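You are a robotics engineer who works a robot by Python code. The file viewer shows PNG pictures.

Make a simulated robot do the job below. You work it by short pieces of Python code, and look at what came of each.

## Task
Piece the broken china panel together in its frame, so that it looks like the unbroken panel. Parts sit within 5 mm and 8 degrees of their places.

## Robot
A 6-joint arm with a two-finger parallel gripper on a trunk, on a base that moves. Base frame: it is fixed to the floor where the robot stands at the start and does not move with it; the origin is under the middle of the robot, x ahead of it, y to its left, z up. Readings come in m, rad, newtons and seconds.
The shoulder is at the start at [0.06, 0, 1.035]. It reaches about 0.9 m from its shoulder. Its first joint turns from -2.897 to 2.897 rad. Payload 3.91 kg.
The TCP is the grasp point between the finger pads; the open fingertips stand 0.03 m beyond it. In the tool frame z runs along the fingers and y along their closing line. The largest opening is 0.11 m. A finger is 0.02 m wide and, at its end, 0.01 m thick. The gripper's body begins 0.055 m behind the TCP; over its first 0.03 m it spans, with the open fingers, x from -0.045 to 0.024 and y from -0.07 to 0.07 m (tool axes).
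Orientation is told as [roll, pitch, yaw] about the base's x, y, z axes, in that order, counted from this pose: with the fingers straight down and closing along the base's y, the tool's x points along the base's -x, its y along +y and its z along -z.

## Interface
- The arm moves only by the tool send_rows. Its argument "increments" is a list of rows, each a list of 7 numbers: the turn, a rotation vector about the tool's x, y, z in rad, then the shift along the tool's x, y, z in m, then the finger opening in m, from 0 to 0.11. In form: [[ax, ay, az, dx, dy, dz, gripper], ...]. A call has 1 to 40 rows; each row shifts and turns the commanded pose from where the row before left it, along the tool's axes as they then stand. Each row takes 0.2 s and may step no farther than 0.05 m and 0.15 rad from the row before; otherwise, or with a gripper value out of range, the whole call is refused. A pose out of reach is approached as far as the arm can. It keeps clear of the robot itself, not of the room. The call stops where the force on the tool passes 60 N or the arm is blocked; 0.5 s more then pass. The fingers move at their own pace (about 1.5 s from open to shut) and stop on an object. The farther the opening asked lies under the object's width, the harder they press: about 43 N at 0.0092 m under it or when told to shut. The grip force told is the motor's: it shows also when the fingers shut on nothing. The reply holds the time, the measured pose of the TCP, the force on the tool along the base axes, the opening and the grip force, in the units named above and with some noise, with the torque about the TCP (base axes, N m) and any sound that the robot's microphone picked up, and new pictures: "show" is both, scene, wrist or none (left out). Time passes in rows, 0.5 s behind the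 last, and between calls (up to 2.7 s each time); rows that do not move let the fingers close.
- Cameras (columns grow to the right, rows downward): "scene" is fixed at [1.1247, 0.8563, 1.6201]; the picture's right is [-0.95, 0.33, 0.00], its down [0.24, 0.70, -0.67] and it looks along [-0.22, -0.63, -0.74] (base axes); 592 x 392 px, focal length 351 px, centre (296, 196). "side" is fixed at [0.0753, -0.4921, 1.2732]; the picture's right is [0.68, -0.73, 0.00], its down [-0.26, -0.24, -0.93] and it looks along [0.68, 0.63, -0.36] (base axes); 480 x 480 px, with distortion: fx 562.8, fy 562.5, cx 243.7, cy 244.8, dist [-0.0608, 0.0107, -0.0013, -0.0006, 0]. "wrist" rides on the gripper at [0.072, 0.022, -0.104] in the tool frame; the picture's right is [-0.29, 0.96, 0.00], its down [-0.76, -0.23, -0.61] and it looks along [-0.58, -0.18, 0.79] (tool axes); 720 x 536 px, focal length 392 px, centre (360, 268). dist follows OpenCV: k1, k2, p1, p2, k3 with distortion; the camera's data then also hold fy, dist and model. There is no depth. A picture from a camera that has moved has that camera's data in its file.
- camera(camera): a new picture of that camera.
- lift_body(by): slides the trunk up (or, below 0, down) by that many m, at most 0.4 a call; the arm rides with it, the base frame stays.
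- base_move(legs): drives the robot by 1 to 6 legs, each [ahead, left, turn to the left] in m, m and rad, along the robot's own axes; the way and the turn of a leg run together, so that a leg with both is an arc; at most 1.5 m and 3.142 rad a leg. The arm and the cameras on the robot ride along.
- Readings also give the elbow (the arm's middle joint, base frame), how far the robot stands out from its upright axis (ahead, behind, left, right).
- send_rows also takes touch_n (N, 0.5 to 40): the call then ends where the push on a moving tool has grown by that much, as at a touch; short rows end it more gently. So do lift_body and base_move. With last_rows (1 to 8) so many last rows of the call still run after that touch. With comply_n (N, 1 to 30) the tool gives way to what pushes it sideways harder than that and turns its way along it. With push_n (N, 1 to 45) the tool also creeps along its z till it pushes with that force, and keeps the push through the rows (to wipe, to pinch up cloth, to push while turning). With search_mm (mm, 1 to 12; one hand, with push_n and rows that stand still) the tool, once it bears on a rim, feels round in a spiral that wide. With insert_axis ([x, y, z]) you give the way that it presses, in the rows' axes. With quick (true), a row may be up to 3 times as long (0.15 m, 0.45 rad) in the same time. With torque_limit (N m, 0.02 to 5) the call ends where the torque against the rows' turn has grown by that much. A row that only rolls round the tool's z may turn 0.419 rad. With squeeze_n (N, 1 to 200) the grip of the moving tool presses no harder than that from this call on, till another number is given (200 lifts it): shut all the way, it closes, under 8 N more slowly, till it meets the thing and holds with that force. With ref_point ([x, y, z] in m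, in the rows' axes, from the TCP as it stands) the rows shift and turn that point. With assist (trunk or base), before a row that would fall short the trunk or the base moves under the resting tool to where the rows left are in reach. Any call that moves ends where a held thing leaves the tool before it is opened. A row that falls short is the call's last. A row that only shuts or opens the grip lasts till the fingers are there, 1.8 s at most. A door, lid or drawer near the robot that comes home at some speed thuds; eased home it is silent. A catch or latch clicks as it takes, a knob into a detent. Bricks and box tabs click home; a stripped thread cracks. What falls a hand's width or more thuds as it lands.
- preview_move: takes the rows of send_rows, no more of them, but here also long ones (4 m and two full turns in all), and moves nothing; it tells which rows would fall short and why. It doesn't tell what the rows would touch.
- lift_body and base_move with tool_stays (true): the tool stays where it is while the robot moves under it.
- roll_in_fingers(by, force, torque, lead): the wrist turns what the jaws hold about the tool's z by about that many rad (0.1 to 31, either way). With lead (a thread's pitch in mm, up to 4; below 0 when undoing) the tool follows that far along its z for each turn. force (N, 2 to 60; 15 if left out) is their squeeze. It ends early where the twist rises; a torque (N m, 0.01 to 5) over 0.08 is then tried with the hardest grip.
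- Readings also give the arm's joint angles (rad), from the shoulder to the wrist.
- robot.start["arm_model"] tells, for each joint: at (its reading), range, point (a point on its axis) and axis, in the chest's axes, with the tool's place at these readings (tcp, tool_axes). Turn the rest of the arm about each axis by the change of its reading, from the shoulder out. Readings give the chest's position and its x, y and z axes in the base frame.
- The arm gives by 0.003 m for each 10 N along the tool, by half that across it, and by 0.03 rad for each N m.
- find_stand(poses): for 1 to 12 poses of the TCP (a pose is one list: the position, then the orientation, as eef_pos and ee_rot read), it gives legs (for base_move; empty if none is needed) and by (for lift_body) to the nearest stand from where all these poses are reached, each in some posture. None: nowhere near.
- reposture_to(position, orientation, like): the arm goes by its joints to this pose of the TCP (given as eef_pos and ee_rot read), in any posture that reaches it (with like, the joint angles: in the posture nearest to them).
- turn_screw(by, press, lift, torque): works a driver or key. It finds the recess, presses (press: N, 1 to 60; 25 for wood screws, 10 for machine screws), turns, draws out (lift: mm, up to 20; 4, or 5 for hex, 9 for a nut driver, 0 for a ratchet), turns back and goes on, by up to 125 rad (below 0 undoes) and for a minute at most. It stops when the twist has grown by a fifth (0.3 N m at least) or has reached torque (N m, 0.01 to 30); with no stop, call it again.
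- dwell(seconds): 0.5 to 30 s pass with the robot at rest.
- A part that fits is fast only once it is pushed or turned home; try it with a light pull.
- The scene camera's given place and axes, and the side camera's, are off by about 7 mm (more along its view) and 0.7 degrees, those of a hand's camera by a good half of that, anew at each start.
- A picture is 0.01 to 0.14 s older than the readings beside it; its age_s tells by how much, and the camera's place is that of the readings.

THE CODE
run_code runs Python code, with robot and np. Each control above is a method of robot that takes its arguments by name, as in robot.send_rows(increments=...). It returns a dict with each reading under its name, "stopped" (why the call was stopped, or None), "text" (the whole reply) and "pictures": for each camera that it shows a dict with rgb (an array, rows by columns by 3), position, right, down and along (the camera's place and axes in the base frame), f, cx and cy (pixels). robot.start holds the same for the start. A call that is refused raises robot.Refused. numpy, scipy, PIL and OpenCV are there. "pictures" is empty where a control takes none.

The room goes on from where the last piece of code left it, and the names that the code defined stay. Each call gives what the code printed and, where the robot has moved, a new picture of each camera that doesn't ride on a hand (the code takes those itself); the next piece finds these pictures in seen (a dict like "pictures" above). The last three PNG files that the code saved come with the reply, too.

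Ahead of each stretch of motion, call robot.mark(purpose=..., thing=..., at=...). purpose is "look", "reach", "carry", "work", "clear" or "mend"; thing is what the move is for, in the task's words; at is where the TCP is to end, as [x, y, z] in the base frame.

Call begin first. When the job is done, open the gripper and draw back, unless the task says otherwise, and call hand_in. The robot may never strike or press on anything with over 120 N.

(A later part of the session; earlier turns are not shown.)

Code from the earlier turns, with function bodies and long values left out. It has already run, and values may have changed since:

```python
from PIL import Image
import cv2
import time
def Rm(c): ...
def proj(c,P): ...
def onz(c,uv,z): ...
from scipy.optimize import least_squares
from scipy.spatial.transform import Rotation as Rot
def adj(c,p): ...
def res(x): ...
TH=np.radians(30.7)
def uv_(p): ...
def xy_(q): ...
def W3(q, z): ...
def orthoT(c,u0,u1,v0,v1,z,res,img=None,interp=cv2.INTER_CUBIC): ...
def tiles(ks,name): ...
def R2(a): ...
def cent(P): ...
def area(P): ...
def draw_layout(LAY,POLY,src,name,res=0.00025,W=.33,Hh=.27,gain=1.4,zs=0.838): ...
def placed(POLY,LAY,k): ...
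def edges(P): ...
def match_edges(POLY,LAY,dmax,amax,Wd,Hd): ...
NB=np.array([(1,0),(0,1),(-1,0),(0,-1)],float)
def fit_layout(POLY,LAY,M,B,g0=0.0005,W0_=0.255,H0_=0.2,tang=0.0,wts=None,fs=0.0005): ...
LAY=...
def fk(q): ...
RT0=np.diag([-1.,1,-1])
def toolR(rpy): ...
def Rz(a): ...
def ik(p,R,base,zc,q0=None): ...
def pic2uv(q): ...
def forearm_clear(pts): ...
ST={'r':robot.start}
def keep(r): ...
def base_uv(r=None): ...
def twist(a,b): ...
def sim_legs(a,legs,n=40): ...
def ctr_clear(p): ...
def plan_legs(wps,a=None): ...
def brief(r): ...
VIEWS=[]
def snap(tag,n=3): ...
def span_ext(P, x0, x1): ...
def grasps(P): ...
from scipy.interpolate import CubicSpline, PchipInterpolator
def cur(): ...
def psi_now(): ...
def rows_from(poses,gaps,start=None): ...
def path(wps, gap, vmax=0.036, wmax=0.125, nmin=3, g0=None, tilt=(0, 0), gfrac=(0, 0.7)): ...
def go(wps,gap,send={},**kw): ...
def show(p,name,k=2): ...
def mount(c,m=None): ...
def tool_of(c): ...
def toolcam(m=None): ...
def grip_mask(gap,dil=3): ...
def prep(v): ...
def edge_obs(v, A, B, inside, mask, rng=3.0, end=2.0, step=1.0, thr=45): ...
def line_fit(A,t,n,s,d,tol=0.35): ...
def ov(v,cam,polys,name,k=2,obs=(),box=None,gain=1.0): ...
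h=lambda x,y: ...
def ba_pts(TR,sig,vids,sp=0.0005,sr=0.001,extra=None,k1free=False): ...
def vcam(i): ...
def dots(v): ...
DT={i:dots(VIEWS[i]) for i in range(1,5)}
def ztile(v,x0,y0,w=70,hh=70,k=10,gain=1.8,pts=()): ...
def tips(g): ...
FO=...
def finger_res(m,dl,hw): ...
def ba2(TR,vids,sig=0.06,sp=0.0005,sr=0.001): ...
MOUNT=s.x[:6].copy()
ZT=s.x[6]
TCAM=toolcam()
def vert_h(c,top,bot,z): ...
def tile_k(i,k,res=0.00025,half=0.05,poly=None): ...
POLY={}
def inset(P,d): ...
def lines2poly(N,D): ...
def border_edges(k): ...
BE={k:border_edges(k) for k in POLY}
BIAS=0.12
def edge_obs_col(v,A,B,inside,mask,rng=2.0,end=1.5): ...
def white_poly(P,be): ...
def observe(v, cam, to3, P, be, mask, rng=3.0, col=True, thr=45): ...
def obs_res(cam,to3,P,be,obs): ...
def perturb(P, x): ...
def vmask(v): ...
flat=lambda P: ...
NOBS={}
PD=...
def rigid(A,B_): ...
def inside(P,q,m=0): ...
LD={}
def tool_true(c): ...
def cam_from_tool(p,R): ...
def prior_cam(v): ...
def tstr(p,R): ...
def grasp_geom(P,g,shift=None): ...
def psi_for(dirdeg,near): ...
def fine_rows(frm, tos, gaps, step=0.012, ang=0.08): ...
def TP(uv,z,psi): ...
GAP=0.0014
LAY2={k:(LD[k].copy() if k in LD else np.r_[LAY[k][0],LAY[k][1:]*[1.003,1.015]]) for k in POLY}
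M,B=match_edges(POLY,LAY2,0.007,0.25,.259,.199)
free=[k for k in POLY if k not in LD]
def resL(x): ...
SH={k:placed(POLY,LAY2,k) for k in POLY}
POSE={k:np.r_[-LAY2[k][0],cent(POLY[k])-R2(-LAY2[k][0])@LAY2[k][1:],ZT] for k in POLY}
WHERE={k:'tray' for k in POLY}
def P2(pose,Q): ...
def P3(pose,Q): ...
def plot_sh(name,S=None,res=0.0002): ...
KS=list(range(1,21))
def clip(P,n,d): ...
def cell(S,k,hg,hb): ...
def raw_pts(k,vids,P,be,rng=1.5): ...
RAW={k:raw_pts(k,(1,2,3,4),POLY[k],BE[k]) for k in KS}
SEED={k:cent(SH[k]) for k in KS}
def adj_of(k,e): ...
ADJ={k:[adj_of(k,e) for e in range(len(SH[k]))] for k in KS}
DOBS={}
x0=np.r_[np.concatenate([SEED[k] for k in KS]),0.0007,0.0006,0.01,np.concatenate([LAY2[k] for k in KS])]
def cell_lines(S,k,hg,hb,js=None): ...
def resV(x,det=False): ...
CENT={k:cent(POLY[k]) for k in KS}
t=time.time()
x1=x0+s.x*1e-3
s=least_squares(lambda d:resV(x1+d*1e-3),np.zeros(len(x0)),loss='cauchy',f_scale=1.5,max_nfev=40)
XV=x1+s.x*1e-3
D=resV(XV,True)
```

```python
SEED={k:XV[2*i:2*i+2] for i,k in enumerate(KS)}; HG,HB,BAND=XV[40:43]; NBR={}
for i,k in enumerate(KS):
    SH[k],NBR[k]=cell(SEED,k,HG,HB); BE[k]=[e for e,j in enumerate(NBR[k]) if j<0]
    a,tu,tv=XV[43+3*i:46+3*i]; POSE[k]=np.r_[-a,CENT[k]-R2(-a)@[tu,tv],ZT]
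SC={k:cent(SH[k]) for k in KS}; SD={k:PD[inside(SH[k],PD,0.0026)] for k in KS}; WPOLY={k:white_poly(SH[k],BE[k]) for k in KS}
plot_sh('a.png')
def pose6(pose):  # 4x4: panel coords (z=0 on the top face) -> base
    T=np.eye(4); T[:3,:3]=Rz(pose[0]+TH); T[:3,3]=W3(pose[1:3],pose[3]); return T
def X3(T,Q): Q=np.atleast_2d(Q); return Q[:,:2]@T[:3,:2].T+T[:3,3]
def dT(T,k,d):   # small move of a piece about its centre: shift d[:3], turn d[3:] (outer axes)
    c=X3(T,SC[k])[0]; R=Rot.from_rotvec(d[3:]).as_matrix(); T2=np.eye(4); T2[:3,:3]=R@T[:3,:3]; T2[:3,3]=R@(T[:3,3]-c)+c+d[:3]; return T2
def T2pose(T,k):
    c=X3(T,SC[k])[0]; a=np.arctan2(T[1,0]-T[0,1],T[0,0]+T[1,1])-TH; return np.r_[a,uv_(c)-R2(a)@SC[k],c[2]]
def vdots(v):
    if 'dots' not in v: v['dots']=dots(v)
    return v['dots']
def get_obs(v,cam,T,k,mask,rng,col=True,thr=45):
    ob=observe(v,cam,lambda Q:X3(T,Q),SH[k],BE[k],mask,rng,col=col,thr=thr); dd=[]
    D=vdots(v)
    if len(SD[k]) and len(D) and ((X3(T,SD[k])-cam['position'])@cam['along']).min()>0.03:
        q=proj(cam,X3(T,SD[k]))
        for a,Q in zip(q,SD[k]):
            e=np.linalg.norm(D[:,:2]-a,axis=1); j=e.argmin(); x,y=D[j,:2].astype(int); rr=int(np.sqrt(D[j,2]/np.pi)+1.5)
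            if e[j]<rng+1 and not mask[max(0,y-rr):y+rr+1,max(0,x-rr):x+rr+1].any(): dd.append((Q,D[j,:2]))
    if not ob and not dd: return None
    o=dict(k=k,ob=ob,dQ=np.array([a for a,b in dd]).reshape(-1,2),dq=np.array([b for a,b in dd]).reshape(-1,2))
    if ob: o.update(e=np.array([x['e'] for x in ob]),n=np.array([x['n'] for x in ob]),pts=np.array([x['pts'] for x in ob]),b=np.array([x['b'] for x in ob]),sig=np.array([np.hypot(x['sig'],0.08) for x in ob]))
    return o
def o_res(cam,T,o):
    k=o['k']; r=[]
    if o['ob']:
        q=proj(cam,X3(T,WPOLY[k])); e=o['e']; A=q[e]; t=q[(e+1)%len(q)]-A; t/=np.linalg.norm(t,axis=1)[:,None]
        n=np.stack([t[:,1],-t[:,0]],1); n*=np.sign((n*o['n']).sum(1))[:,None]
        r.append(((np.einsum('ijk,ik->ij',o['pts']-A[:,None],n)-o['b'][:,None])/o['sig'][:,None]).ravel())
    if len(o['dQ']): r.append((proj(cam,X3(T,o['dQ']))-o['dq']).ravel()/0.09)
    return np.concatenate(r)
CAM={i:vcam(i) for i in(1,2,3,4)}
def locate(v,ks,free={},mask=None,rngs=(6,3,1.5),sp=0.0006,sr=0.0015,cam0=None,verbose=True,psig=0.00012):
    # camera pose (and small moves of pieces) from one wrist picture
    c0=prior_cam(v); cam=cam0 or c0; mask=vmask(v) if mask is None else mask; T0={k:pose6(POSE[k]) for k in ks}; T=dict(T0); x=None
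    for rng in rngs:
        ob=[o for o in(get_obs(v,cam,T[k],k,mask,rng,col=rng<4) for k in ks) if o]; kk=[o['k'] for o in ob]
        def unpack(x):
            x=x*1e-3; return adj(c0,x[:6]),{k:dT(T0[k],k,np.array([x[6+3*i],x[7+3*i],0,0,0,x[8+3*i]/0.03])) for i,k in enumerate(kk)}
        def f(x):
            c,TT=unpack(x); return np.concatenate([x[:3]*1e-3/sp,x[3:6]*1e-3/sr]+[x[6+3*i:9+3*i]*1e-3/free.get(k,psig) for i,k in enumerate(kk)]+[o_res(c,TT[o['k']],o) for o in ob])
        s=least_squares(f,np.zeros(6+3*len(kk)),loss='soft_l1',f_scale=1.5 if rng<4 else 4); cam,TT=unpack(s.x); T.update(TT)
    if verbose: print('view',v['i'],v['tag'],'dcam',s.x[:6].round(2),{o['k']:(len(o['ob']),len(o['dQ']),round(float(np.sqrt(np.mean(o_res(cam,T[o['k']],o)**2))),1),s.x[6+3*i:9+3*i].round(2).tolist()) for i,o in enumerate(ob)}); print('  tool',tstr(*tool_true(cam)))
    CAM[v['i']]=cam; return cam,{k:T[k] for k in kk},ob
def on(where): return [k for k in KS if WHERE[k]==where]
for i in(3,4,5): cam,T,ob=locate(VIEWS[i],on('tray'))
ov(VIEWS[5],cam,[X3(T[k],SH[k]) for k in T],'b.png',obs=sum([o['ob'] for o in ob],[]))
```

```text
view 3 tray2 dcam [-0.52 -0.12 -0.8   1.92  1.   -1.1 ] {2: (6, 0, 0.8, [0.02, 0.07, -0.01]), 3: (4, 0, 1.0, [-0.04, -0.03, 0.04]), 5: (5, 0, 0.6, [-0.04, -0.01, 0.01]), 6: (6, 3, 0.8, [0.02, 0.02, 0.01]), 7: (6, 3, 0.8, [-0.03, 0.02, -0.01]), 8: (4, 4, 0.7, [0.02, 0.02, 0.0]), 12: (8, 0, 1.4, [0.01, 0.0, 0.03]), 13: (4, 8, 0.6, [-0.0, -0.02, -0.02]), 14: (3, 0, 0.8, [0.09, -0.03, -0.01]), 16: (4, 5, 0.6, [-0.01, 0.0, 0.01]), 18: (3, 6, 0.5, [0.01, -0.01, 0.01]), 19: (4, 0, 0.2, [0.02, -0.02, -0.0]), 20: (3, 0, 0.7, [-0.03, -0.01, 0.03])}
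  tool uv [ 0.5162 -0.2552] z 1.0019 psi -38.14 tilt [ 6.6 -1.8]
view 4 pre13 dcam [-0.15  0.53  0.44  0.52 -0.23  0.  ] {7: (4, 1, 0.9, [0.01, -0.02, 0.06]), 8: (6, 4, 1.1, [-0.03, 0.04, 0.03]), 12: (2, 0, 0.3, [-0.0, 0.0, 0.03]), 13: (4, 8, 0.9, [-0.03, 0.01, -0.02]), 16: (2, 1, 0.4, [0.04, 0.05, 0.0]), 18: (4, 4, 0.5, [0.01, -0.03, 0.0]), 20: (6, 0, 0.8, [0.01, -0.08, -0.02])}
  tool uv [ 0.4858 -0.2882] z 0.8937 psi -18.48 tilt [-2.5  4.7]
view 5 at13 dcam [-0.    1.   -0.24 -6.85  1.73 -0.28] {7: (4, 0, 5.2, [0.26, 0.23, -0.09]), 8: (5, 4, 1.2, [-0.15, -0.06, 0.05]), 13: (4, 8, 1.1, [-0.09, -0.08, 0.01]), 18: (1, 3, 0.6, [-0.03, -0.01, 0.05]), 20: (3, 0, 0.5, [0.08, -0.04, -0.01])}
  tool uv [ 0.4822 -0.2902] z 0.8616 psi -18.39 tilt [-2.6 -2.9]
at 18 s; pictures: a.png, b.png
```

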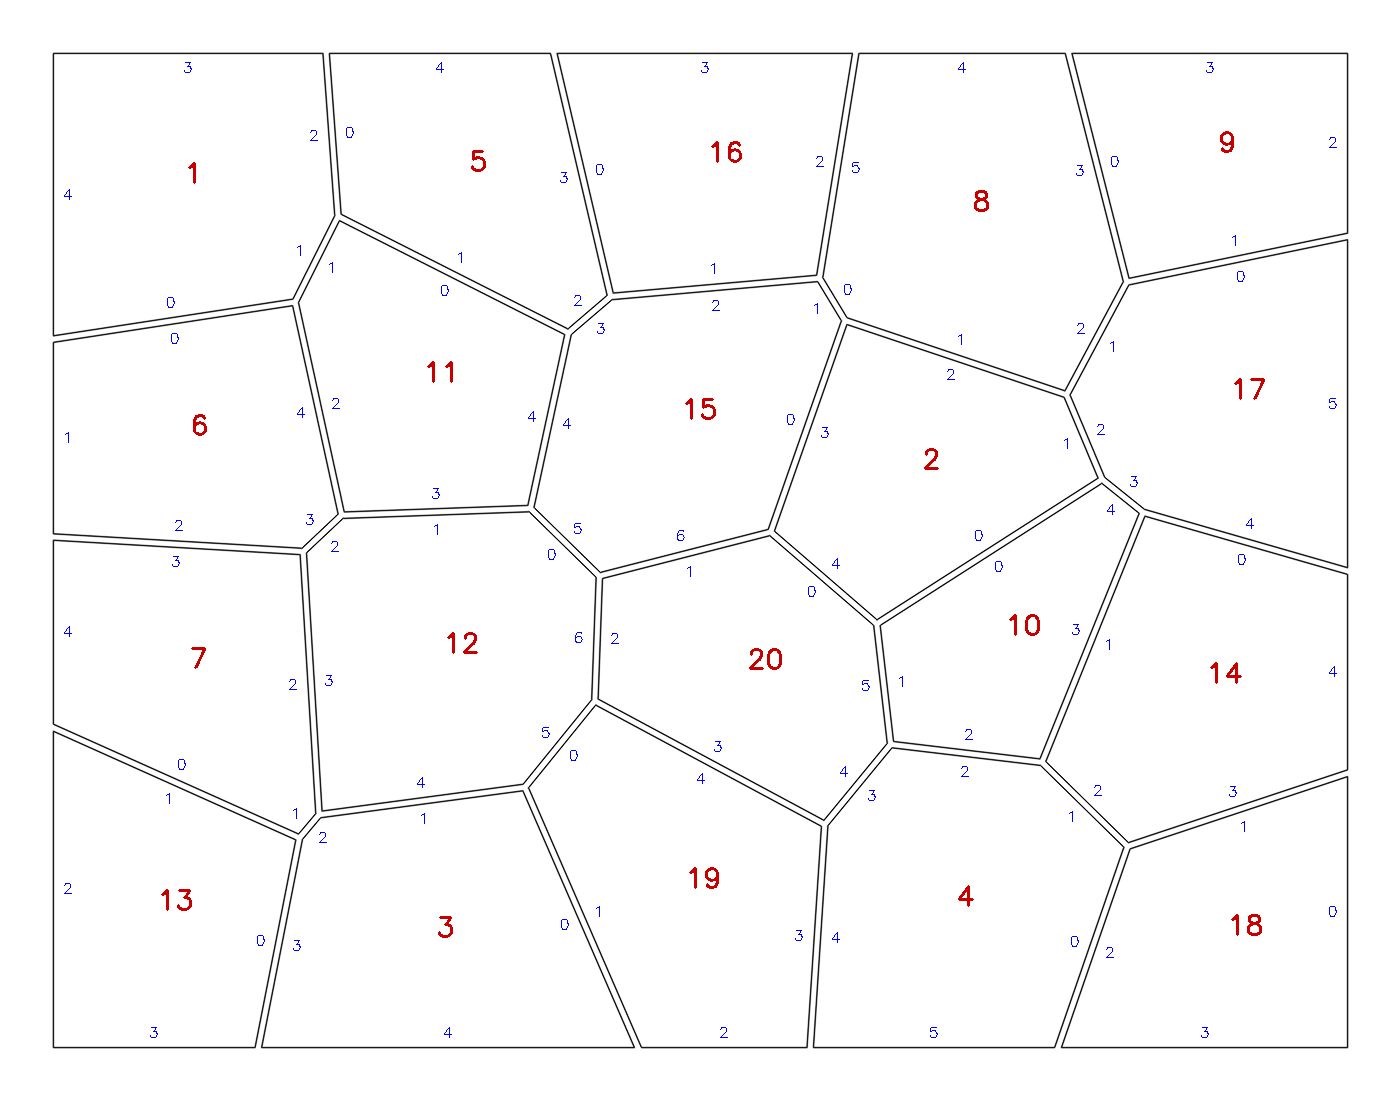

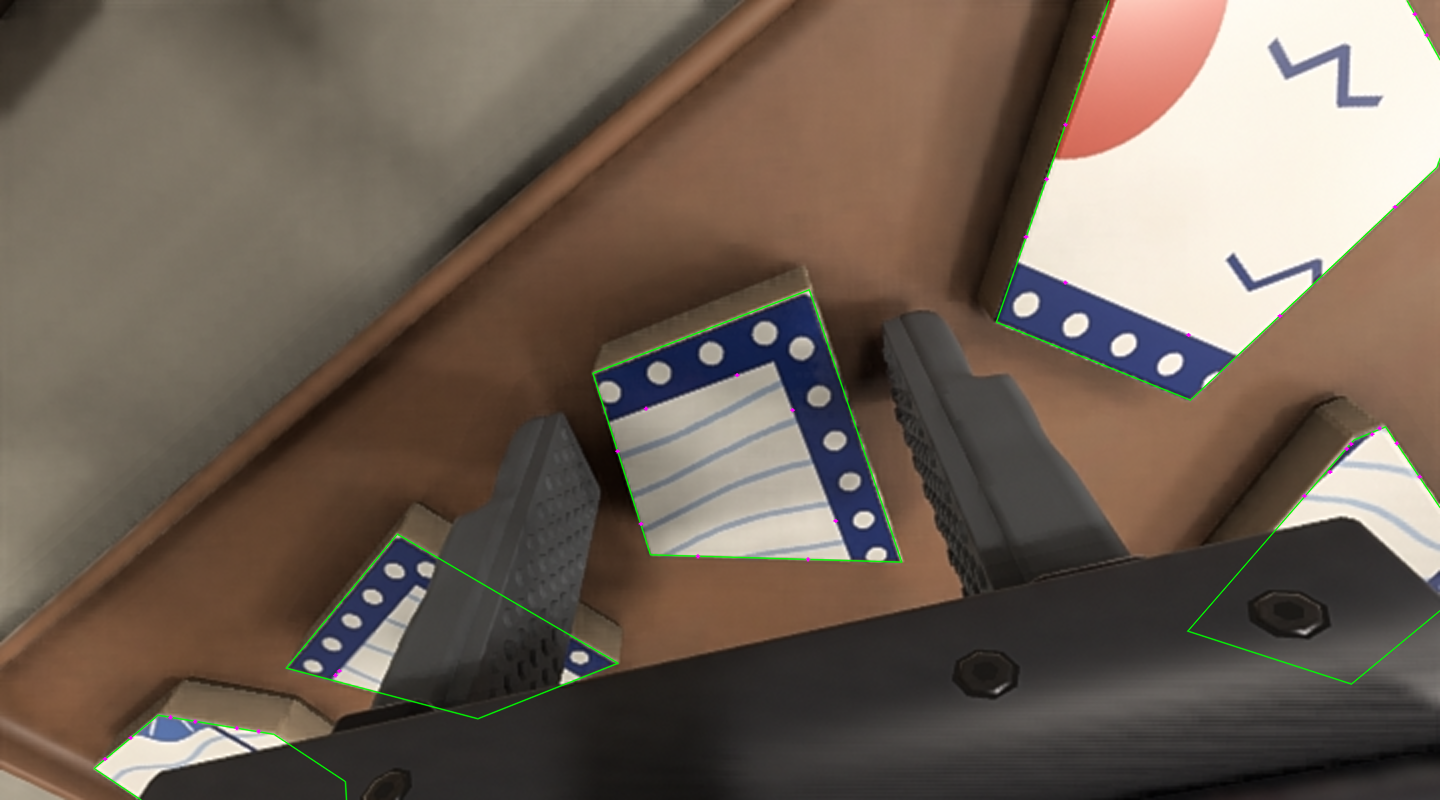

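```python
v=VIEWS[5]; print('cam',tstr(*tool_of(v)),'\neef',tstr(np.array(v['r']['eef_pos']),toolR(v['r']['ee_rot'])))
robot.mark(purpose='carry',thing='bottom-left corner piece of the china panel',at=list(W3(pic2uv(SC[13]),0.869)))
rows=[[0,0,0,0,0,0,0.0],[0,0,0,0,0,0,0.0],[0,0,0,0,0,-0.004,0.0],[0,0,0,0,0,-0.012,0.0],[0,0,0,0,0,-0.014,0.0],[0,0,0,0,0,-0.006,0.0]]
r=keep(robot.send_rows(increments=rows,squeeze_n=15)); ST['gap']=0.0; brief(r); p=snap('lift13'); show(p,'a.png'); print(r['text'])
```

```text
cam uv [ 0.4824 -0.2901] z 0.8616 psi -18.43 tilt [ 5.3 -3.9] 
eef uv [ 0.482 -0.291] z 0.8623 psi -18.32 tilt [ 3.2 -5.4]
t 20.6 stop None tcp [ 0.4818 -0.2918] 0.8987 rot [ 0.004 -0.006  0.216] F [-0.2, -0.3, -0.7] gap 0.0457 12.4 base [ 0.3305  0.3129 -1.5698] chest 1.1464 
time: 20.6
eef_pos: [0.8067, 0.2941, 0.8987]
ee_rot: [0.004, -0.006, 0.216]
ft_force: [-0.2, -0.3, -0.7]
ft_torque: [-0.02, 0.02, -0.02]
finger_gap: 0.0457
grip_force: 12.4
joint angles: [-0.271, 1.119, 0.0, 1.101, 0.009, 0.92, -0.986]
elbow: [0.6258, 0.4657, 1.3329]
joints allow a turn about the tool's z of: [3.84, -1.92]
trunk travel left (down, up): [-0.585, 0.005]
robot x, y, heading: [0.3679, 0.7368, -1.034]
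stands out: [0.665, 0.296, 0.296, 0.296]
chest position: [0.3683, 0.7367, 1.1464]
chest axes: [[0.5088, -0.8609, -0.0012], [0.8609, 0.5088, -0.0008], [0.0013, -0.0006, 1.0]]
at 21 s; pictures: scene, side, a.png
```

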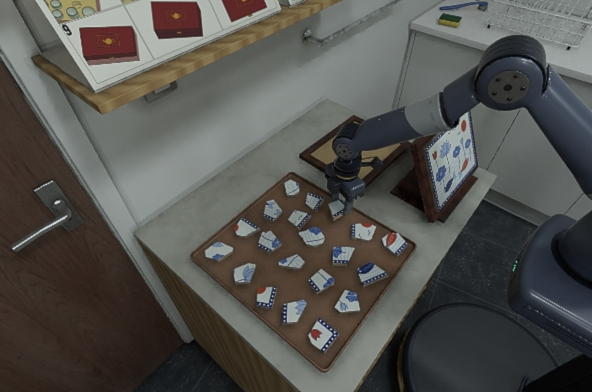

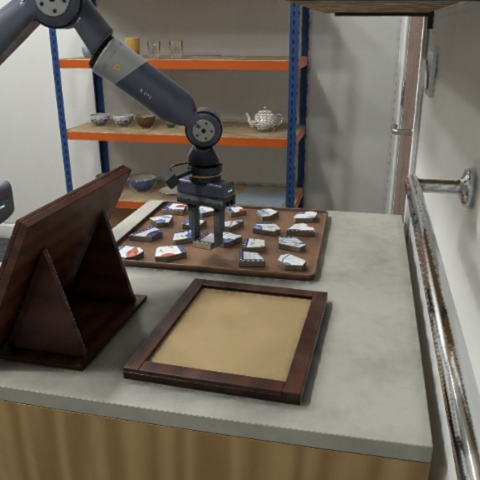

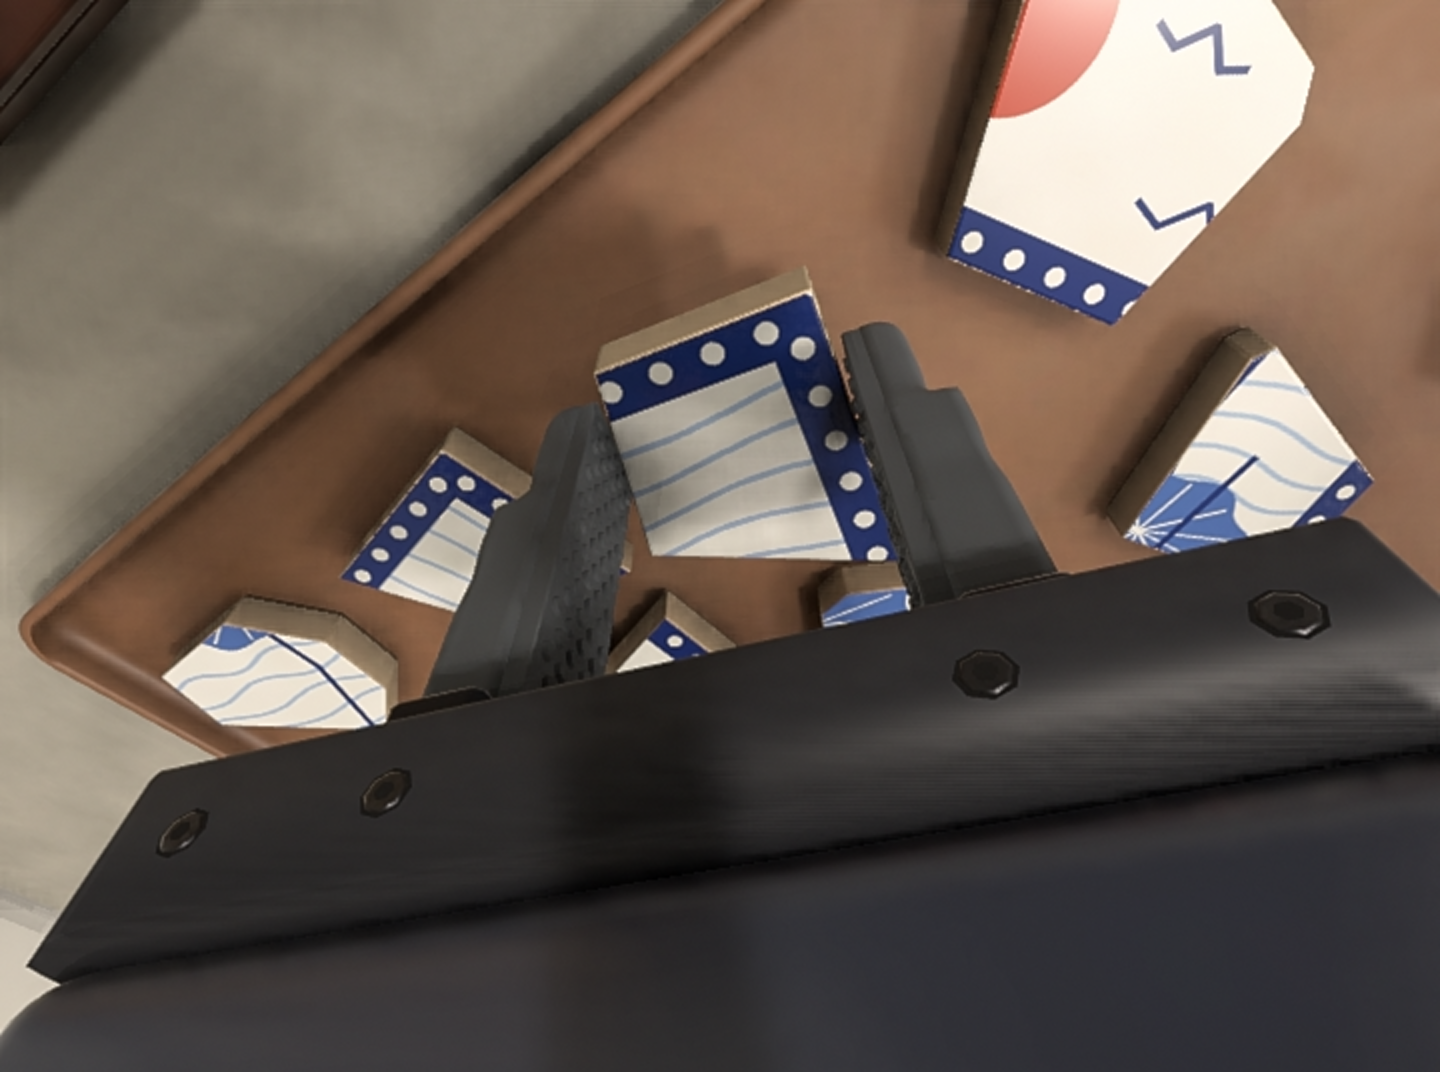

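```python
from scipy.sparse import lil_matrix
def Tm(p,R): T=np.eye(4); T[:3,:3]=R; T[:3,3]=p; return T
def inhand(v,k,T0,rngs=(6,3,1.5),tilt_sig=0.02,z_sig=0.002,verbose=True):
    # T0: panel coords -> tool coords
    T=T0.copy(); mask=held_mask(v,k,T0)
    for rng in rngs:
        o=get_obs(v,TCAM,T,k,mask,rng,col=rng<4,thr=35)
        f=lambda x:np.r_[o_res(TCAM,dT(T0,k,x*1e-3),o),x[:2]/10,x[2]*1e-3/z_sig,x[3:5]*1e-3/tilt_sig,x[5]/200]
        s=least_squares(f,np.zeros(6),loss='soft_l1',f_scale=4); 
        if rng<4: s=least_squares(f,s.x,loss='cauchy',f_scale=2)
        T=dT(T0,k,s.x*1e-3); mask=held_mask(v,k,T)
    if verbose: print('inhand',k,'d',s.x.round(2),'n',len(o['ob']),len(o['dQ']),'rms',np.sqrt(np.mean(o_res(TCAM,T,o)**2)).round(1),'centre',(X3(T,SC[k])[0]*1e3).round(2),'normal',(T[:2,2]*1e3).round(1),'sd',np.sqrt(np.diag(np.linalg.inv(s.jac.T@s.jac))).round(2))
    return T,o
def held_mask(v,k,T):
    # only what stands above the piece's top can hide its outline
    zt=X3(T,SC[k])[0,2]; gap=v['r']['finger_gap']; m=np.zeros((536,720),np.uint8)
    cv2.fillPoly(m,[np.int32([(0,400),(80,383),(675,256),(720,246),(720,536),(0,536)])],1)
    for s in(-1,1):
        for (t,z1) in[(0.011,zt-0.004),(0.016,0.009),(0.02,-0.02)]:
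            P=np.array([(x,s*(gap/2+y),z) for x in(-.0105,.0105) for y in(0.0015,t) for z in(-0.06,z1)])
            cv2.fillConvexPoly(m,cv2.convexHull(np.int32(np.round(proj(TCAM,P)-.5))),1)
    return m>0
def sil_mask(cam,T,k,dil=3):
    X=X3(T,SH[k]); X=np.vstack([X,X-0.012*T[:3,2]]); m=np.zeros((536,720),np.uint8); cv2.fillConvexPoly(m,cv2.convexHull(np.int32(np.round(proj(cam,X)-.5))),1)
    return cv2.dilate(m,np.ones((2*dil+1,2*dil+1),np.uint8))>0
TH0=np.linalg.inv(Tm(*tool_true(CAM[5])))@pose6(POSE[13])
THD,o=inhand(VIEWS[6],13,TH0); WHERE[13]='hand'
VIEWS[6]['mask']=vmask(VIEWS[6])|sil_mask(TCAM,THD,13)
cam,T,ob=locate(VIEWS[6],on('tray'))
# global adjustment
vids=[1,2,3,4,5,6]; OB={}
for i in vids:
    OB[i]=[o for o in(get_obs(VIEWS[i],CAM[i],pose6(POSE[k]),k,vmask(VIEWS[i]),1.5) for k in KS if not(k==13 and i==6)) if o]
kk=sorted({o['k'] for i in vids for o in OB[i]}); T0={k:pose6(POSE[k]) for k in kk}
def raw_tool(v):
    p1,R1=tool_of(v); p2,R2_=np.array(v['r']['eef_pos']),toolR(v['r']['ee_rot']); return (p1+p2)/2,Rot.from_matrix([R1,R2_]).mean().as_matrix()
RT={i:raw_tool(VIEWS[i]) for i in vids}
def gres(x,det=False):
    x=x*1e-3; m=MOUNT+x[:6]; tc=toolcam(m); f_=391.8*(1+x[7]); r=[m[:3]/0.004,m[3:]/0.007,[x[7]/FS,x[8]/CS,x[9]/CS,x[13]/K1S]]
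    cx,cy=360+x[8]*1e3,268+x[9]*1e3; tc.update(f=f_,cx=cx,cy=cy,dist=[x[13],0,0,0,0])
    r.append(np.concatenate([(proj(tc,np.array([(a,s*(g/2+0.0007+x[10]),0.03) for s in(-1,1) for a in(.0098+x[11],-.0098-x[11])]))-q).ravel() for g,q in FO.items()])/0.3)
    TT={k:dT(T0[k],k,np.array([*x[14+6*len(vids)+3*j:16+6*len(vids)+3*j],x[6],0,0,x[16+6*len(vids)+3*j]/0.03])) for j,k in enumerate(kk)}; cams={}
    r.append(x[14+6*len(vids):]/0.002)
    for a,i in enumerate(vids):
        p,R=RT[i]; d=x[14+6*a:20+6*a]; A=Rm(tc)@R.T; c=adj(dict(tc,position=p+R@tc['position'],right=A[0],down=A[1],along=A[2]),d); cams[i]=c; r+=[d[:3]/0.0005,d[3:]/0.0015]
        for o in OB[i]:
            o2=dict(o)
            if o['ob']: o2['b']=o['b']+x[12]*1e3*(o['b']>0)
            r.append(o_res(c,TT[o['k']],o2))
    return (cams,TT) if det else np.concatenate(r)
for FS,CS,K1S in[(0.005,0.001,0.01),(1e-6,1e-6,1e-6)]:
    t=time.time(); s=least_squares(gres,np.zeros(14+6*len(vids)+3*len(kk)),max_nfev=6,loss='soft_l1',f_scale=2); s=least_squares(gres,s.x,loss='cauchy',f_scale=2,max_nfev=12)
    sd=np.sqrt(np.diag(np.linalg.inv(s.jac.T@s.jac))); print(time.time()-t,s.cost,len(s.fun),'\n',s.x[:14].round(2),'\n',sd[:14].round(2)); print(s.x[14:14+6*len(vids)].reshape(-1,6).round(2))
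```

```text
inhand 13 d [-0.25  0.15  0.52  2.71 -2.77 -1.68] n 4 6 rms 1.3 centre [-8.32  1.64 25.22] normal [ 0.4 -0.4] sd [0.08 0.02 0.13 2.43 2.19 0.86]
view 6 lift13 dcam [-0.34  1.13 -2.12  0.92  0.54 -0.71] {7: (7, 1, 2.3, [0.05, 0.04, 0.03]), 8: (6, 4, 1.1, [-0.05, -0.03, 0.04]), 12: (2, 0, 0.9, [-0.07, 0.02, -0.03]), 16: (2, 1, 0.6, [0.1, 0.05, 0.02]), 18: (3, 5, 0.6, [-0.01, -0.04, 0.04]), 20: (6, 0, 0.8, [-0.0, -0.07, 0.0])}
  tool uv [ 0.4818 -0.2902] z 0.8954 psi -18.42 tilt [ 5.2 -4.1]
13.64921760559082 246.52494960016625 809 
 [ 0.16  0.21 -0.1  -0.11 -0.54 -0.07  0.35 -0.76  0.18  0.47  0.04 -0.04
  0.01  0.06] 
 [0.19 0.18 0.7  1.46 1.09 0.89 0.64 1.66 0.23 0.52 0.21 0.08 0.01 0.39]
[[-0.51 -0.78  1.13 -1.23 -0.7   0.52]
 [ 0.05  0.45  0.06  0.97 -0.78 -0.76]
 [-0.36 -0.3  -0.48  1.8   0.41 -0.36]
 [ 0.03  0.09  0.69  1.26 -0.55  0.91]
 [ 0.01  0.67 -0.07 -5.93  0.03 -0.4 ]
 [-0.04  0.88 -1.83  1.03  0.88 -0.15]]
16.976818323135376 257.755140275079 809 
 [ 0.08  0.06 -0.1   0.18 -0.45 -0.02  0.48 -0.   -0.    0.    0.01 -0.04
 -0.    0.  ] 
 [0.17 0.17 0.61 0.75 1.02 0.88 0.63 0.   0.   0.   0.21 0.08 0.01 0.  ]
[[-0.58 -0.58  0.89 -1.07 -0.79  0.48]
 [-0.04  0.49 -0.01  1.07 -0.45 -0.96]
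 [-0.4  -0.23 -0.47  1.66  0.63 -0.44]
 [ 0.09  0.17  0.82  1.11 -0.26  0.93]
 [ 0.    0.57 -0.04 -4.91 -0.62  0.03]
 [-0.03  1.01 -1.73  0.76  0.9  -0.24]]
at 21 s; pictures: none, as the robot has not moved
```

```python
p=snap('lift13b'); print('cam',tstr(*tool_of(p)),'\nold',tstr(*tool_of(VIEWS[6])))
THD2,o=inhand(p,13,THD); p['mask']=vmask(p)|sil_mask(TCAM,THD,13); cam,T,ob=locate(p,on('tray'))
for i in(4,5,6):
    q=VIEWS[i]['r']; a,b,_=fk(np.array(q['joint angles'])); C=np.array(q['chest axes']).T; print(i,'fk',tstr(C@a+q['chest position'],C@b),q['joint angles'])
```

```text
cam uv [ 0.4814 -0.2911] z 0.8965 psi -18.44 tilt [ 3.3 -4.3] 
old uv [ 0.4814 -0.2911] z 0.8965 psi -18.44 tilt [ 3.3 -4.3]
inhand 13 d [-0.01 -0.    0.02  0.03 -0.3  -0.06] n 4 6 rms 1.2 centre [-8.33  1.64 25.24] normal [ 0.7 -0.4] sd [0.08 0.02 0.13 2.43 2.2  0.86]
view 7 lift13b dcam [-0.34  1.13 -2.14  0.92  0.49 -0.71] {7: (7, 1, 2.2, [0.05, 0.03, 0.03]), 8: (6, 4, 1.0, [-0.05, -0.03, 0.04]), 12: (2, 0, 0.9, [-0.07, 0.02, -0.03]), 16: (2, 1, 0.6, [0.1, 0.05, 0.02]), 18: (3, 5, 0.6, [-0.01, -0.04, 0.04]), 20: (6, 0, 0.8, [-0.0, -0.06, 0.01])}
  tool uv [ 0.4818 -0.2902] z 0.8954 psi -18.42 tilt [ 5.2 -4.2]
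4 fk uv [ 0.4854 -0.2879] z 0.8958 psi -18.31 tilt [-1.9  4.1] [-0.283, 1.124, 0.0, 1.105, -0.005, 0.913, -0.967]
5 fk uv [ 0.4819 -0.2901] z 0.8637 psi -18.48 tilt [ 4.5 -4.9] [-0.272, 1.19, 0.0, 1.084, 0.009, 0.866, -0.984]
6 fk uv [ 0.4815 -0.2905] z 0.8997 psi -18.40 tilt [ 4.7 -5.2] [-0.271, 1.119, 0.0, 1.101, 0.009, 0.92, -0.986]
at 21 s; pictures: none, as the robot has not moved
```

```python
cams,TT=gres(s.x,True); MOUNT=MOUNT+s.x[:6]*1e-3; TCAM=toolcam(); ZT=ZT+s.x[6]*1e-3
for i in cams: c=dict(cams[i]); c.pop('dist'); CAM[i]=c
for k in KS: POSE[k][3]=ZT
for k in TT: POSE[k]=T2pose(TT[k],k)
CAM[0]=prior_cam(VIEWS[0]); print(ZT,MOUNT)
# frame: angle, centre u, v, W, H, rail, z rim, z floor, z counter
FR=np.array([np.radians(-2.1)+np.pi,0.2085,-0.4166,0.262,0.202,0.022,0.8375,0.8325,0.8205])
def frame_lines(F,cam):
    out=[]; cl=(uv_(cam['position'])-F[1:3])@R2(F[0])
    for j in range(4):
        n=NB[j]; t=np.array([-n[1],n[0]]); h_,l=F[3+j%2]/2,F[4-j%2]/2
        for outer in(0,1):
            d=h_+outer*F[5]; ll=l+outer*F[5]-0.004; see_in=cl@n<d
            z=(F[6] if see_in else F[8]) if outer else (F[7] if see_in else F[6])
            out.append((W3(np.array([n*d-t*ll,n*d+t*ll])@R2(F[0]).T+F[1:3],z),W3((n*(d+(0.01 if outer else -0.01)))@R2(F[0]).T+F[1:3],z)))
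    return out
def frame_obs(v,cam,F,mask,rng,which=range(8)):
    prep(v); out=[]
    for e,(X,I) in enumerate(frame_lines(F,cam)):
        if e not in which: continue
        S_=X[0]+np.linspace(0,1,200)[:,None]*(X[1]-X[0]); dep=(S_-cam['position'])@cam['along']; q=proj(cam,S_); ok=(dep>0.05)&(q[:,0]>0)&(q[:,0]<720)&(q[:,1]>0)&(q[:,1]<400)
        if ok.sum()<8: continue
        i0,i1=np.nonzero(ok)[0][[0,-1]]; ins=proj(cam,(S_[i0]+S_[i1])/2+I-X.mean(0))[0]
        o=edge_obs(v,q[i0],q[i1],ins,mask,rng,thr=22)
        if o and o['N']>20: o.update(e=e,sig=np.hypot(0.2,0.5/np.sqrt(o['N']))*(1.5 if e%2 else 1)); out.append(o)
    return out
def f_res(cam,F,obs):
    L=frame_lines(F,cam); r=[]
    for o in obs:
        X=L[o['e']][0]-cam['position']; nn=Rm(cam)@np.cross(X[0],X[1]); nn/=np.hypot(nn[0],nn[1]); nn*=np.sign(nn[:2]@o['n'])
        r+=list((np.c_[o['pts']-[360,268],[391.8,391.8]]@nn-BIAS)/o['sig'])
    return np.array(r)
FRS=np.array([0.02,0.003,0.003,0.002,0.002,0.001,0.001,0.001,0.001]); FR0=FR.copy()
def fit_frame(vids,loose,rngs=(4,2)):
    global FR
    c0={i:CAM[i] for i in vids}; cs=dict(c0)
    for rng in rngs:
        ob={i:frame_obs(VIEWS[i],cs[i],FR,vmask(VIEWS[i]),rng) for i in vids}
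        def f(x):
            r=[x[:9]]; F=FR0+x[:9]*FRS
            for a,i in enumerate(vids):
                d=x[9+6*a:15+6*a]; r+=[d,f_res(adj(c0[i],d*np.r_[[0.0006]*3,[0.0017]*3]*(1 if i in loose else 0.15)),F,ob[i])]
            return np.concatenate(r)
        s=least_squares(f,np.zeros(9+6*len(vids)),loss='soft_l1',f_scale=2); FR=FR0+s.x[:9]*FRS
        cs={i:adj(c0[i],s.x[9+6*a:15+6*a]*np.r_[[0.0006]*3,[0.0017]*3]*(1 if i in loose else 0.15)) for a,i in enumerate(vids)}
    print('frame',np.degrees(FR[0]).round(2),(FR[1:]*1e3).round(2),'sd',(np.sqrt(np.diag(np.linalg.inv(s.jac.T@s.jac)))[:9]*FRS*1e3).round(2))
    for i in vids: print(i,[(o['e'],o['N']) for o in ob[i]],f_res(cs[i],FR,ob[i]).round(1))
    return cs,ob
m=vmask(VIEWS[1]).copy(); m[:255]=True; m[:,:290]=True; VIEWS[1]['mask_f']=m
_m=VIEWS[1]['mask']; VIEWS[1]['mask']=m
cs,ob=fit_frame([0,1,2,3,4],[0]); VIEWS[1]['mask']=_m
```

```text
0.8373804536462399 [-0.00245216  0.00173694  0.00259708 -0.00158209  0.00315748 -0.00023401]
frame 178.06 [ 208.46 -418.04  261.27  201.9    24.45  836.1   829.88  820.1 ] sd [1.16 0.25 0.38 0.39 0.54 0.33 0.5  0.52 0.58]
0 [(0, 163), (1, 220), (2, 68), (3, 72)] [ 0.3 -0.1 -0.1  0.3 -0.4 -0.3 -0.2 -0.2]
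1 [(0, 38), (1, 39), (4, 38), (5, 39)] [-0.3 -0.1 -0.2  0.  -1.2 -1.4  0.1  0. ]
2 [(2, 153), (3, 146), (4, 70), (5, 64), (6, 150), (7, 92)] [ 0.3  0.  -0.3 -0.2  0.2  0.1 -0.1 -0.2 -0.4 -0.3 -0.4 -0.4]
3 [(4, 175), (5, 92), (6, 27)] [ 0.5  0.3  0.3  0.3  0.2 -0.1]
4 [] []
at 21 s; pictures: none, as the robot has not moved
```

```python
def goal_T(): return pose6(np.r_[FR[:3],FR[7]+0.012])
def box_d(P):
    q=np.c_[uv_(P),P[:,2]]; lo=np.array([0.015,-0.2,0.]); hi=np.array([0.345,-0.06,1.065]); return np.linalg.norm(np.maximum(0,np.maximum(lo-q,q-hi)),axis=1)
HP=np.array([(0.085,0.026,-0.115),(0,0.07,-0.07),(0,-0.07,-0.07),(-0.03,0.06,-0.09),(-0.03,-0.06,-0.09),(0,0,-0.14),(0,0,-0.205),(0,0.04,0.02),(0,-0.04,0.02),(0.03,0,0.02),(-0.03,0,0.02)]); HR=np.array([.025,.025,.025,.02,.02,.04,.045,.02,.02,.02,.02])
def check(poses,base=None,zc=None):
    r=ST['r']; base=base if base is not None else r['robot x, y, heading']; zc=zc or r['chest position'][2]; q=None; out=[]
    for p,R in poses:
        q,e,pts=ik(p,R,base,zc,np.array(r['joint angles']) if q is None else q); L=pts[4]+(pts[5]-pts[4])*np.linspace(-0.3,1,30)[:,None]; U=pts[1]+(pts[3]-pts[1])*np.linspace(0,1,20)[:,None]
        out.append([e,(box_d(p+HP@R.T)-HR).min(),min(box_d(L).min()-0.042,box_d(U).min()-0.055),q[3],abs(q[6])])
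    o=np.array(out); print('  check: ik err %.4f hand %.3f arm %.3f elbow %.2f q7 %.2f'%(o[:,0].max(),o[:,1].min(),o[:,2].min(),o[:,3].min(),o[:,4].max())); return o
CMD={'T':Tm(*tool_true(CAM[6]))}; CMD['T'][2,3]=0.898
def send(rows,**kw):
    r=keep(robot.send_rows(increments=[[float(x) for x in w] for w in rows],**kw)); T=CMD['T']
    for w in rows: T=T@Tm(np.array(w[3:6]),Rot.from_rotvec(w[:3]).as_matrix())
    CMD['T']=T; ST['gap']=rows[-1][6]; brief(r); return r
def still(g,n=2): return [[0,0,0,0,0,0,g]]*n
def T2wp(T,near):
    psi=np.degrees(np.arctan2(-T[1,0],-T[0,0])-TH); psi+=360*np.round((near-psi)/360)
    R0=Rz(np.radians(psi)+TH)@RT0; t=Rot.from_matrix(R0.T@T[:3,:3]).as_rotvec(); return (*uv_(T[:3,3]),T[2,3],psi),t[:2]
def path(wps,gap,frm,vmax=0.036,wmax=0.125,nmin=3,tilt=(0,0),gstart=0):
    w0,t0=T2wp(Tm(*frm),np.degrees(psi_now())); A=np.array([w0]+list(wps),float); A[:,3]=np.radians(A[:,3])
    seg=np.maximum(np.linalg.norm(np.diff(A[:,:3],axis=0),axis=1)/vmax,np.abs(np.diff(A[:,3]))/wmax)+1e-6
    s=np.r_[0,np.cumsum(seg)]; f=PchipInterpolator(s,A)
    ss=np.linspace(0,s[-1],400); D=f(ss); c=np.r_[0,np.cumsum(np.maximum(np.linalg.norm(np.diff(D[:,:3],axis=0),axis=1)/vmax,np.abs(np.diff(D[:,3]))/wmax)+1e-9)]
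    n=max(nmin,int(np.ceil(c[-1]+2.3))); w=np.minimum(np.minimum(np.arange(1,n+1)/2.5,np.arange(n,0,-1)/4.),1); t=np.cumsum(w)/w.sum()
    X=f(np.interp(t*c[-1],c,ss))
    poses=[(W3(x[:2],x[2]),Rz(x[3]+TH)@RT0@Rot.from_rotvec(np.r_[t0*(1-a)+np.array(tilt)*a,0]).as_matrix()) for x,a in zip(X,t)]
    return poses,[gap if a>=gstart else ST['gap'] for a in t]
def Tsplit(T): return T[:3,3].copy(),T[:3,:3].copy()
def report(cam): print('  cmd ',tstr(*Tsplit(CMD['T'])))
Tg=goal_T()@np.linalg.inv(THD); w,tl=T2wp(Tg,-97); print(w,tl)
frm=Tsplit(CMD['T'])
poses,gaps=path([(0.40,-0.325,0.903,-58),(w[0],w[1],w[2]+0.014,w[3])],0.0,frm,tilt=tl); o=check(poses)
assert o[:,1:3].min()>0.015
r=send(rows_from(poses,gaps,frm)+still(0.0)); p=snap('over13'); show(p,'a.png')
```

```text
(np.float64(0.31877830030801185), np.float64(-0.3413728319903876), np.float64(0.867112467183957), np.float64(-97.30964726959584)) [0.00044139 0.00044326]
  check: ik err 0.0000 hand 0.024 arm 0.054 elbow 0.94 q7 0.95
t 23.9 stop None tcp [ 0.3188 -0.341 ] 0.8812 rot [ 0.    -0.002 -1.162] F [0.3, 0.4, -1.4] gap 0.0457 11.9 base [ 0.3305  0.3129 -1.5698] chest 1.1464
at 24 s; pictures: scene, side, a.png
```

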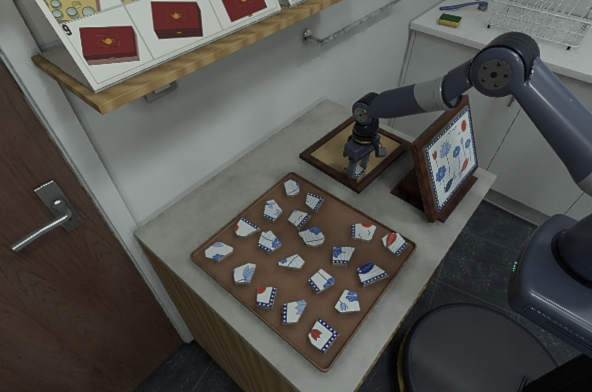

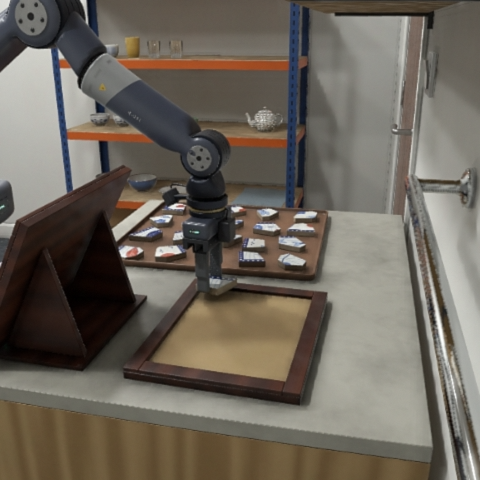

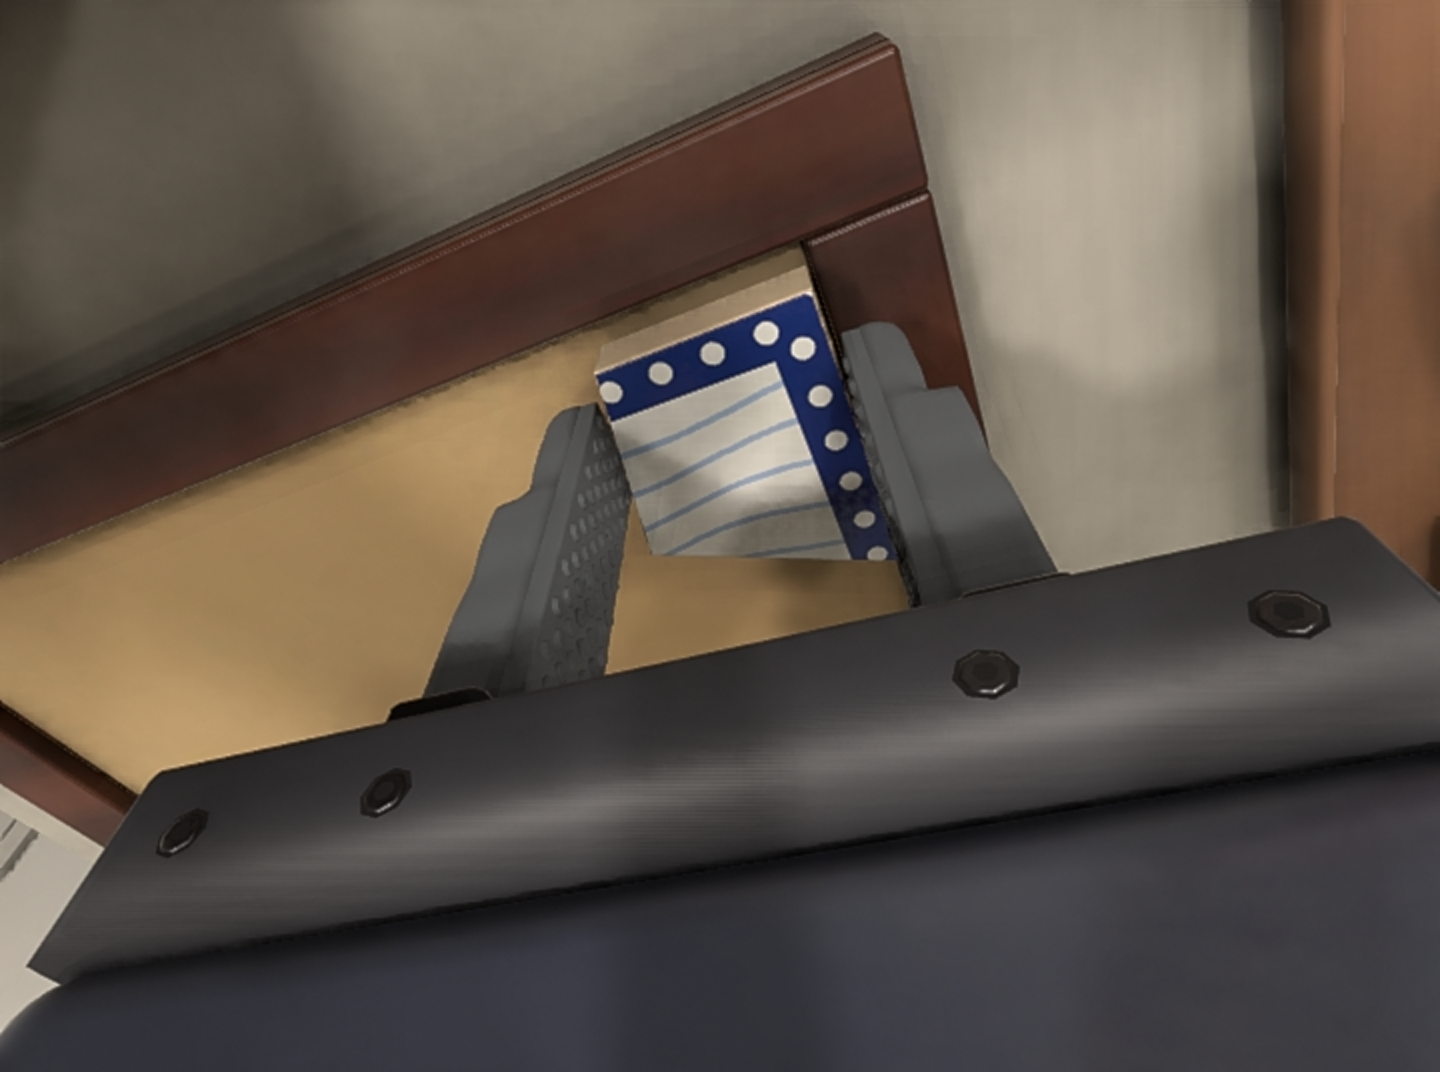

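```python
v=VIEWS[-1]; THD,o=inhand(v,13,THD); v['mask']=vmask(v)|sil_mask(TCAM,THD,13); CAM[v['i']]=prior_cam(v)
FR0=np.array([FR[0],FR[1],FR[2],0.262,0.202,0.024,0.836,0.830,0.820]); FRS=np.array([0.02,0.003,0.003,0.001,0.001,0.0005,0.0005,0.0005,0.0005])
CAM[0]=prior_cam(VIEWS[0]); VIEWS[1]['mask']=VIEWS[1]['mask_f']
cs,ob=fit_frame([0,1,2,3,v['i']],[0,v['i']]); VIEWS[1]['mask']=_m
cam=cs[v['i']]; print('vis ',tstr(*tool_true(cam))); print('raw ',tstr(*raw_tool(v))); report(cam)
Tp=Tm(*tool_true(cam))@THD; Gi=np.linalg.inv(goal_T())
print('piece vs goal mm',((X3(Gi@Tp,SH[13])-np.c_[SH[13],np.zeros(4)])*1e3).round(2))
ov(v,cam,[X for X,_ in frame_lines(FR,cam)]+[X3(Tp,SH[13]),X3(Tp,SH[13])-[0,0,0.012]],'a.png',obs=ob[v['i']],k=4,box=(200,0,560,300),gain=1.5)
```

```text
inhand 13 d [ 0.11 -0.01 -0.17  2.86  4.36  1.9 ] n 4 6 rms 1.3 centre [-8.2   1.63 25.05] normal [-3.9  2.4] sd [0.07 0.03 0.13 3.53 2.39 1.35]
frame 178.07 [ 208.27 -418.35  260.82  201.65   25.18  835.37  829.65  820.33] sd [1.11 0.21 0.29 0.32 0.43 0.2  0.36 0.33 0.39]
0 [(0, 164), (1, 222), (2, 67), (3, 72)] [0.6 0.1 0.3 0.7 0.  0.  0.4 0.4]
1 [(0, 39), (1, 40), (4, 38), (5, 39)] [ 0.2  0.4  0.2  0.5 -0.1 -0.4  0.6  0.5]
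2 [(2, 153), (3, 146), (4, 71), (5, 64), (6, 151), (7, 93)] [ 0.3  0.  -0.3 -0.1  0.4  0.4  0.3  0.3 -0.5 -0.4 -0.2 -0.2]
3 [(4, 174), (5, 95), (6, 27)] [1.  0.9 1.3 1.4 0.3 0. ]
8 [(0, 57), (5, 142), (6, 96), (7, 253)] [-0.2 -0.1  0.6 -0.2 -1.4 -1.1 -1.4 -2. ]
vis  uv [ 0.3196 -0.341 ] z 0.8808 psi -97.40 tilt [-2.5 -2.2]
raw  uv [ 0.3187 -0.3413] z 0.8814 psi -97.34 tilt [-1.8 -2. ]
  cmd  uv [ 0.3188 -0.3414] z 0.8811 psi -97.31 tilt [0.2 0.6]
piece vs goal mm [[-1.07 -0.75 14.13]
 [-0.93 -0.78 14.11]
 [-0.85 -0.61 14.02]
 [-1.07 -0.61 14.08]]
at 24 s; pictures: a.png
```

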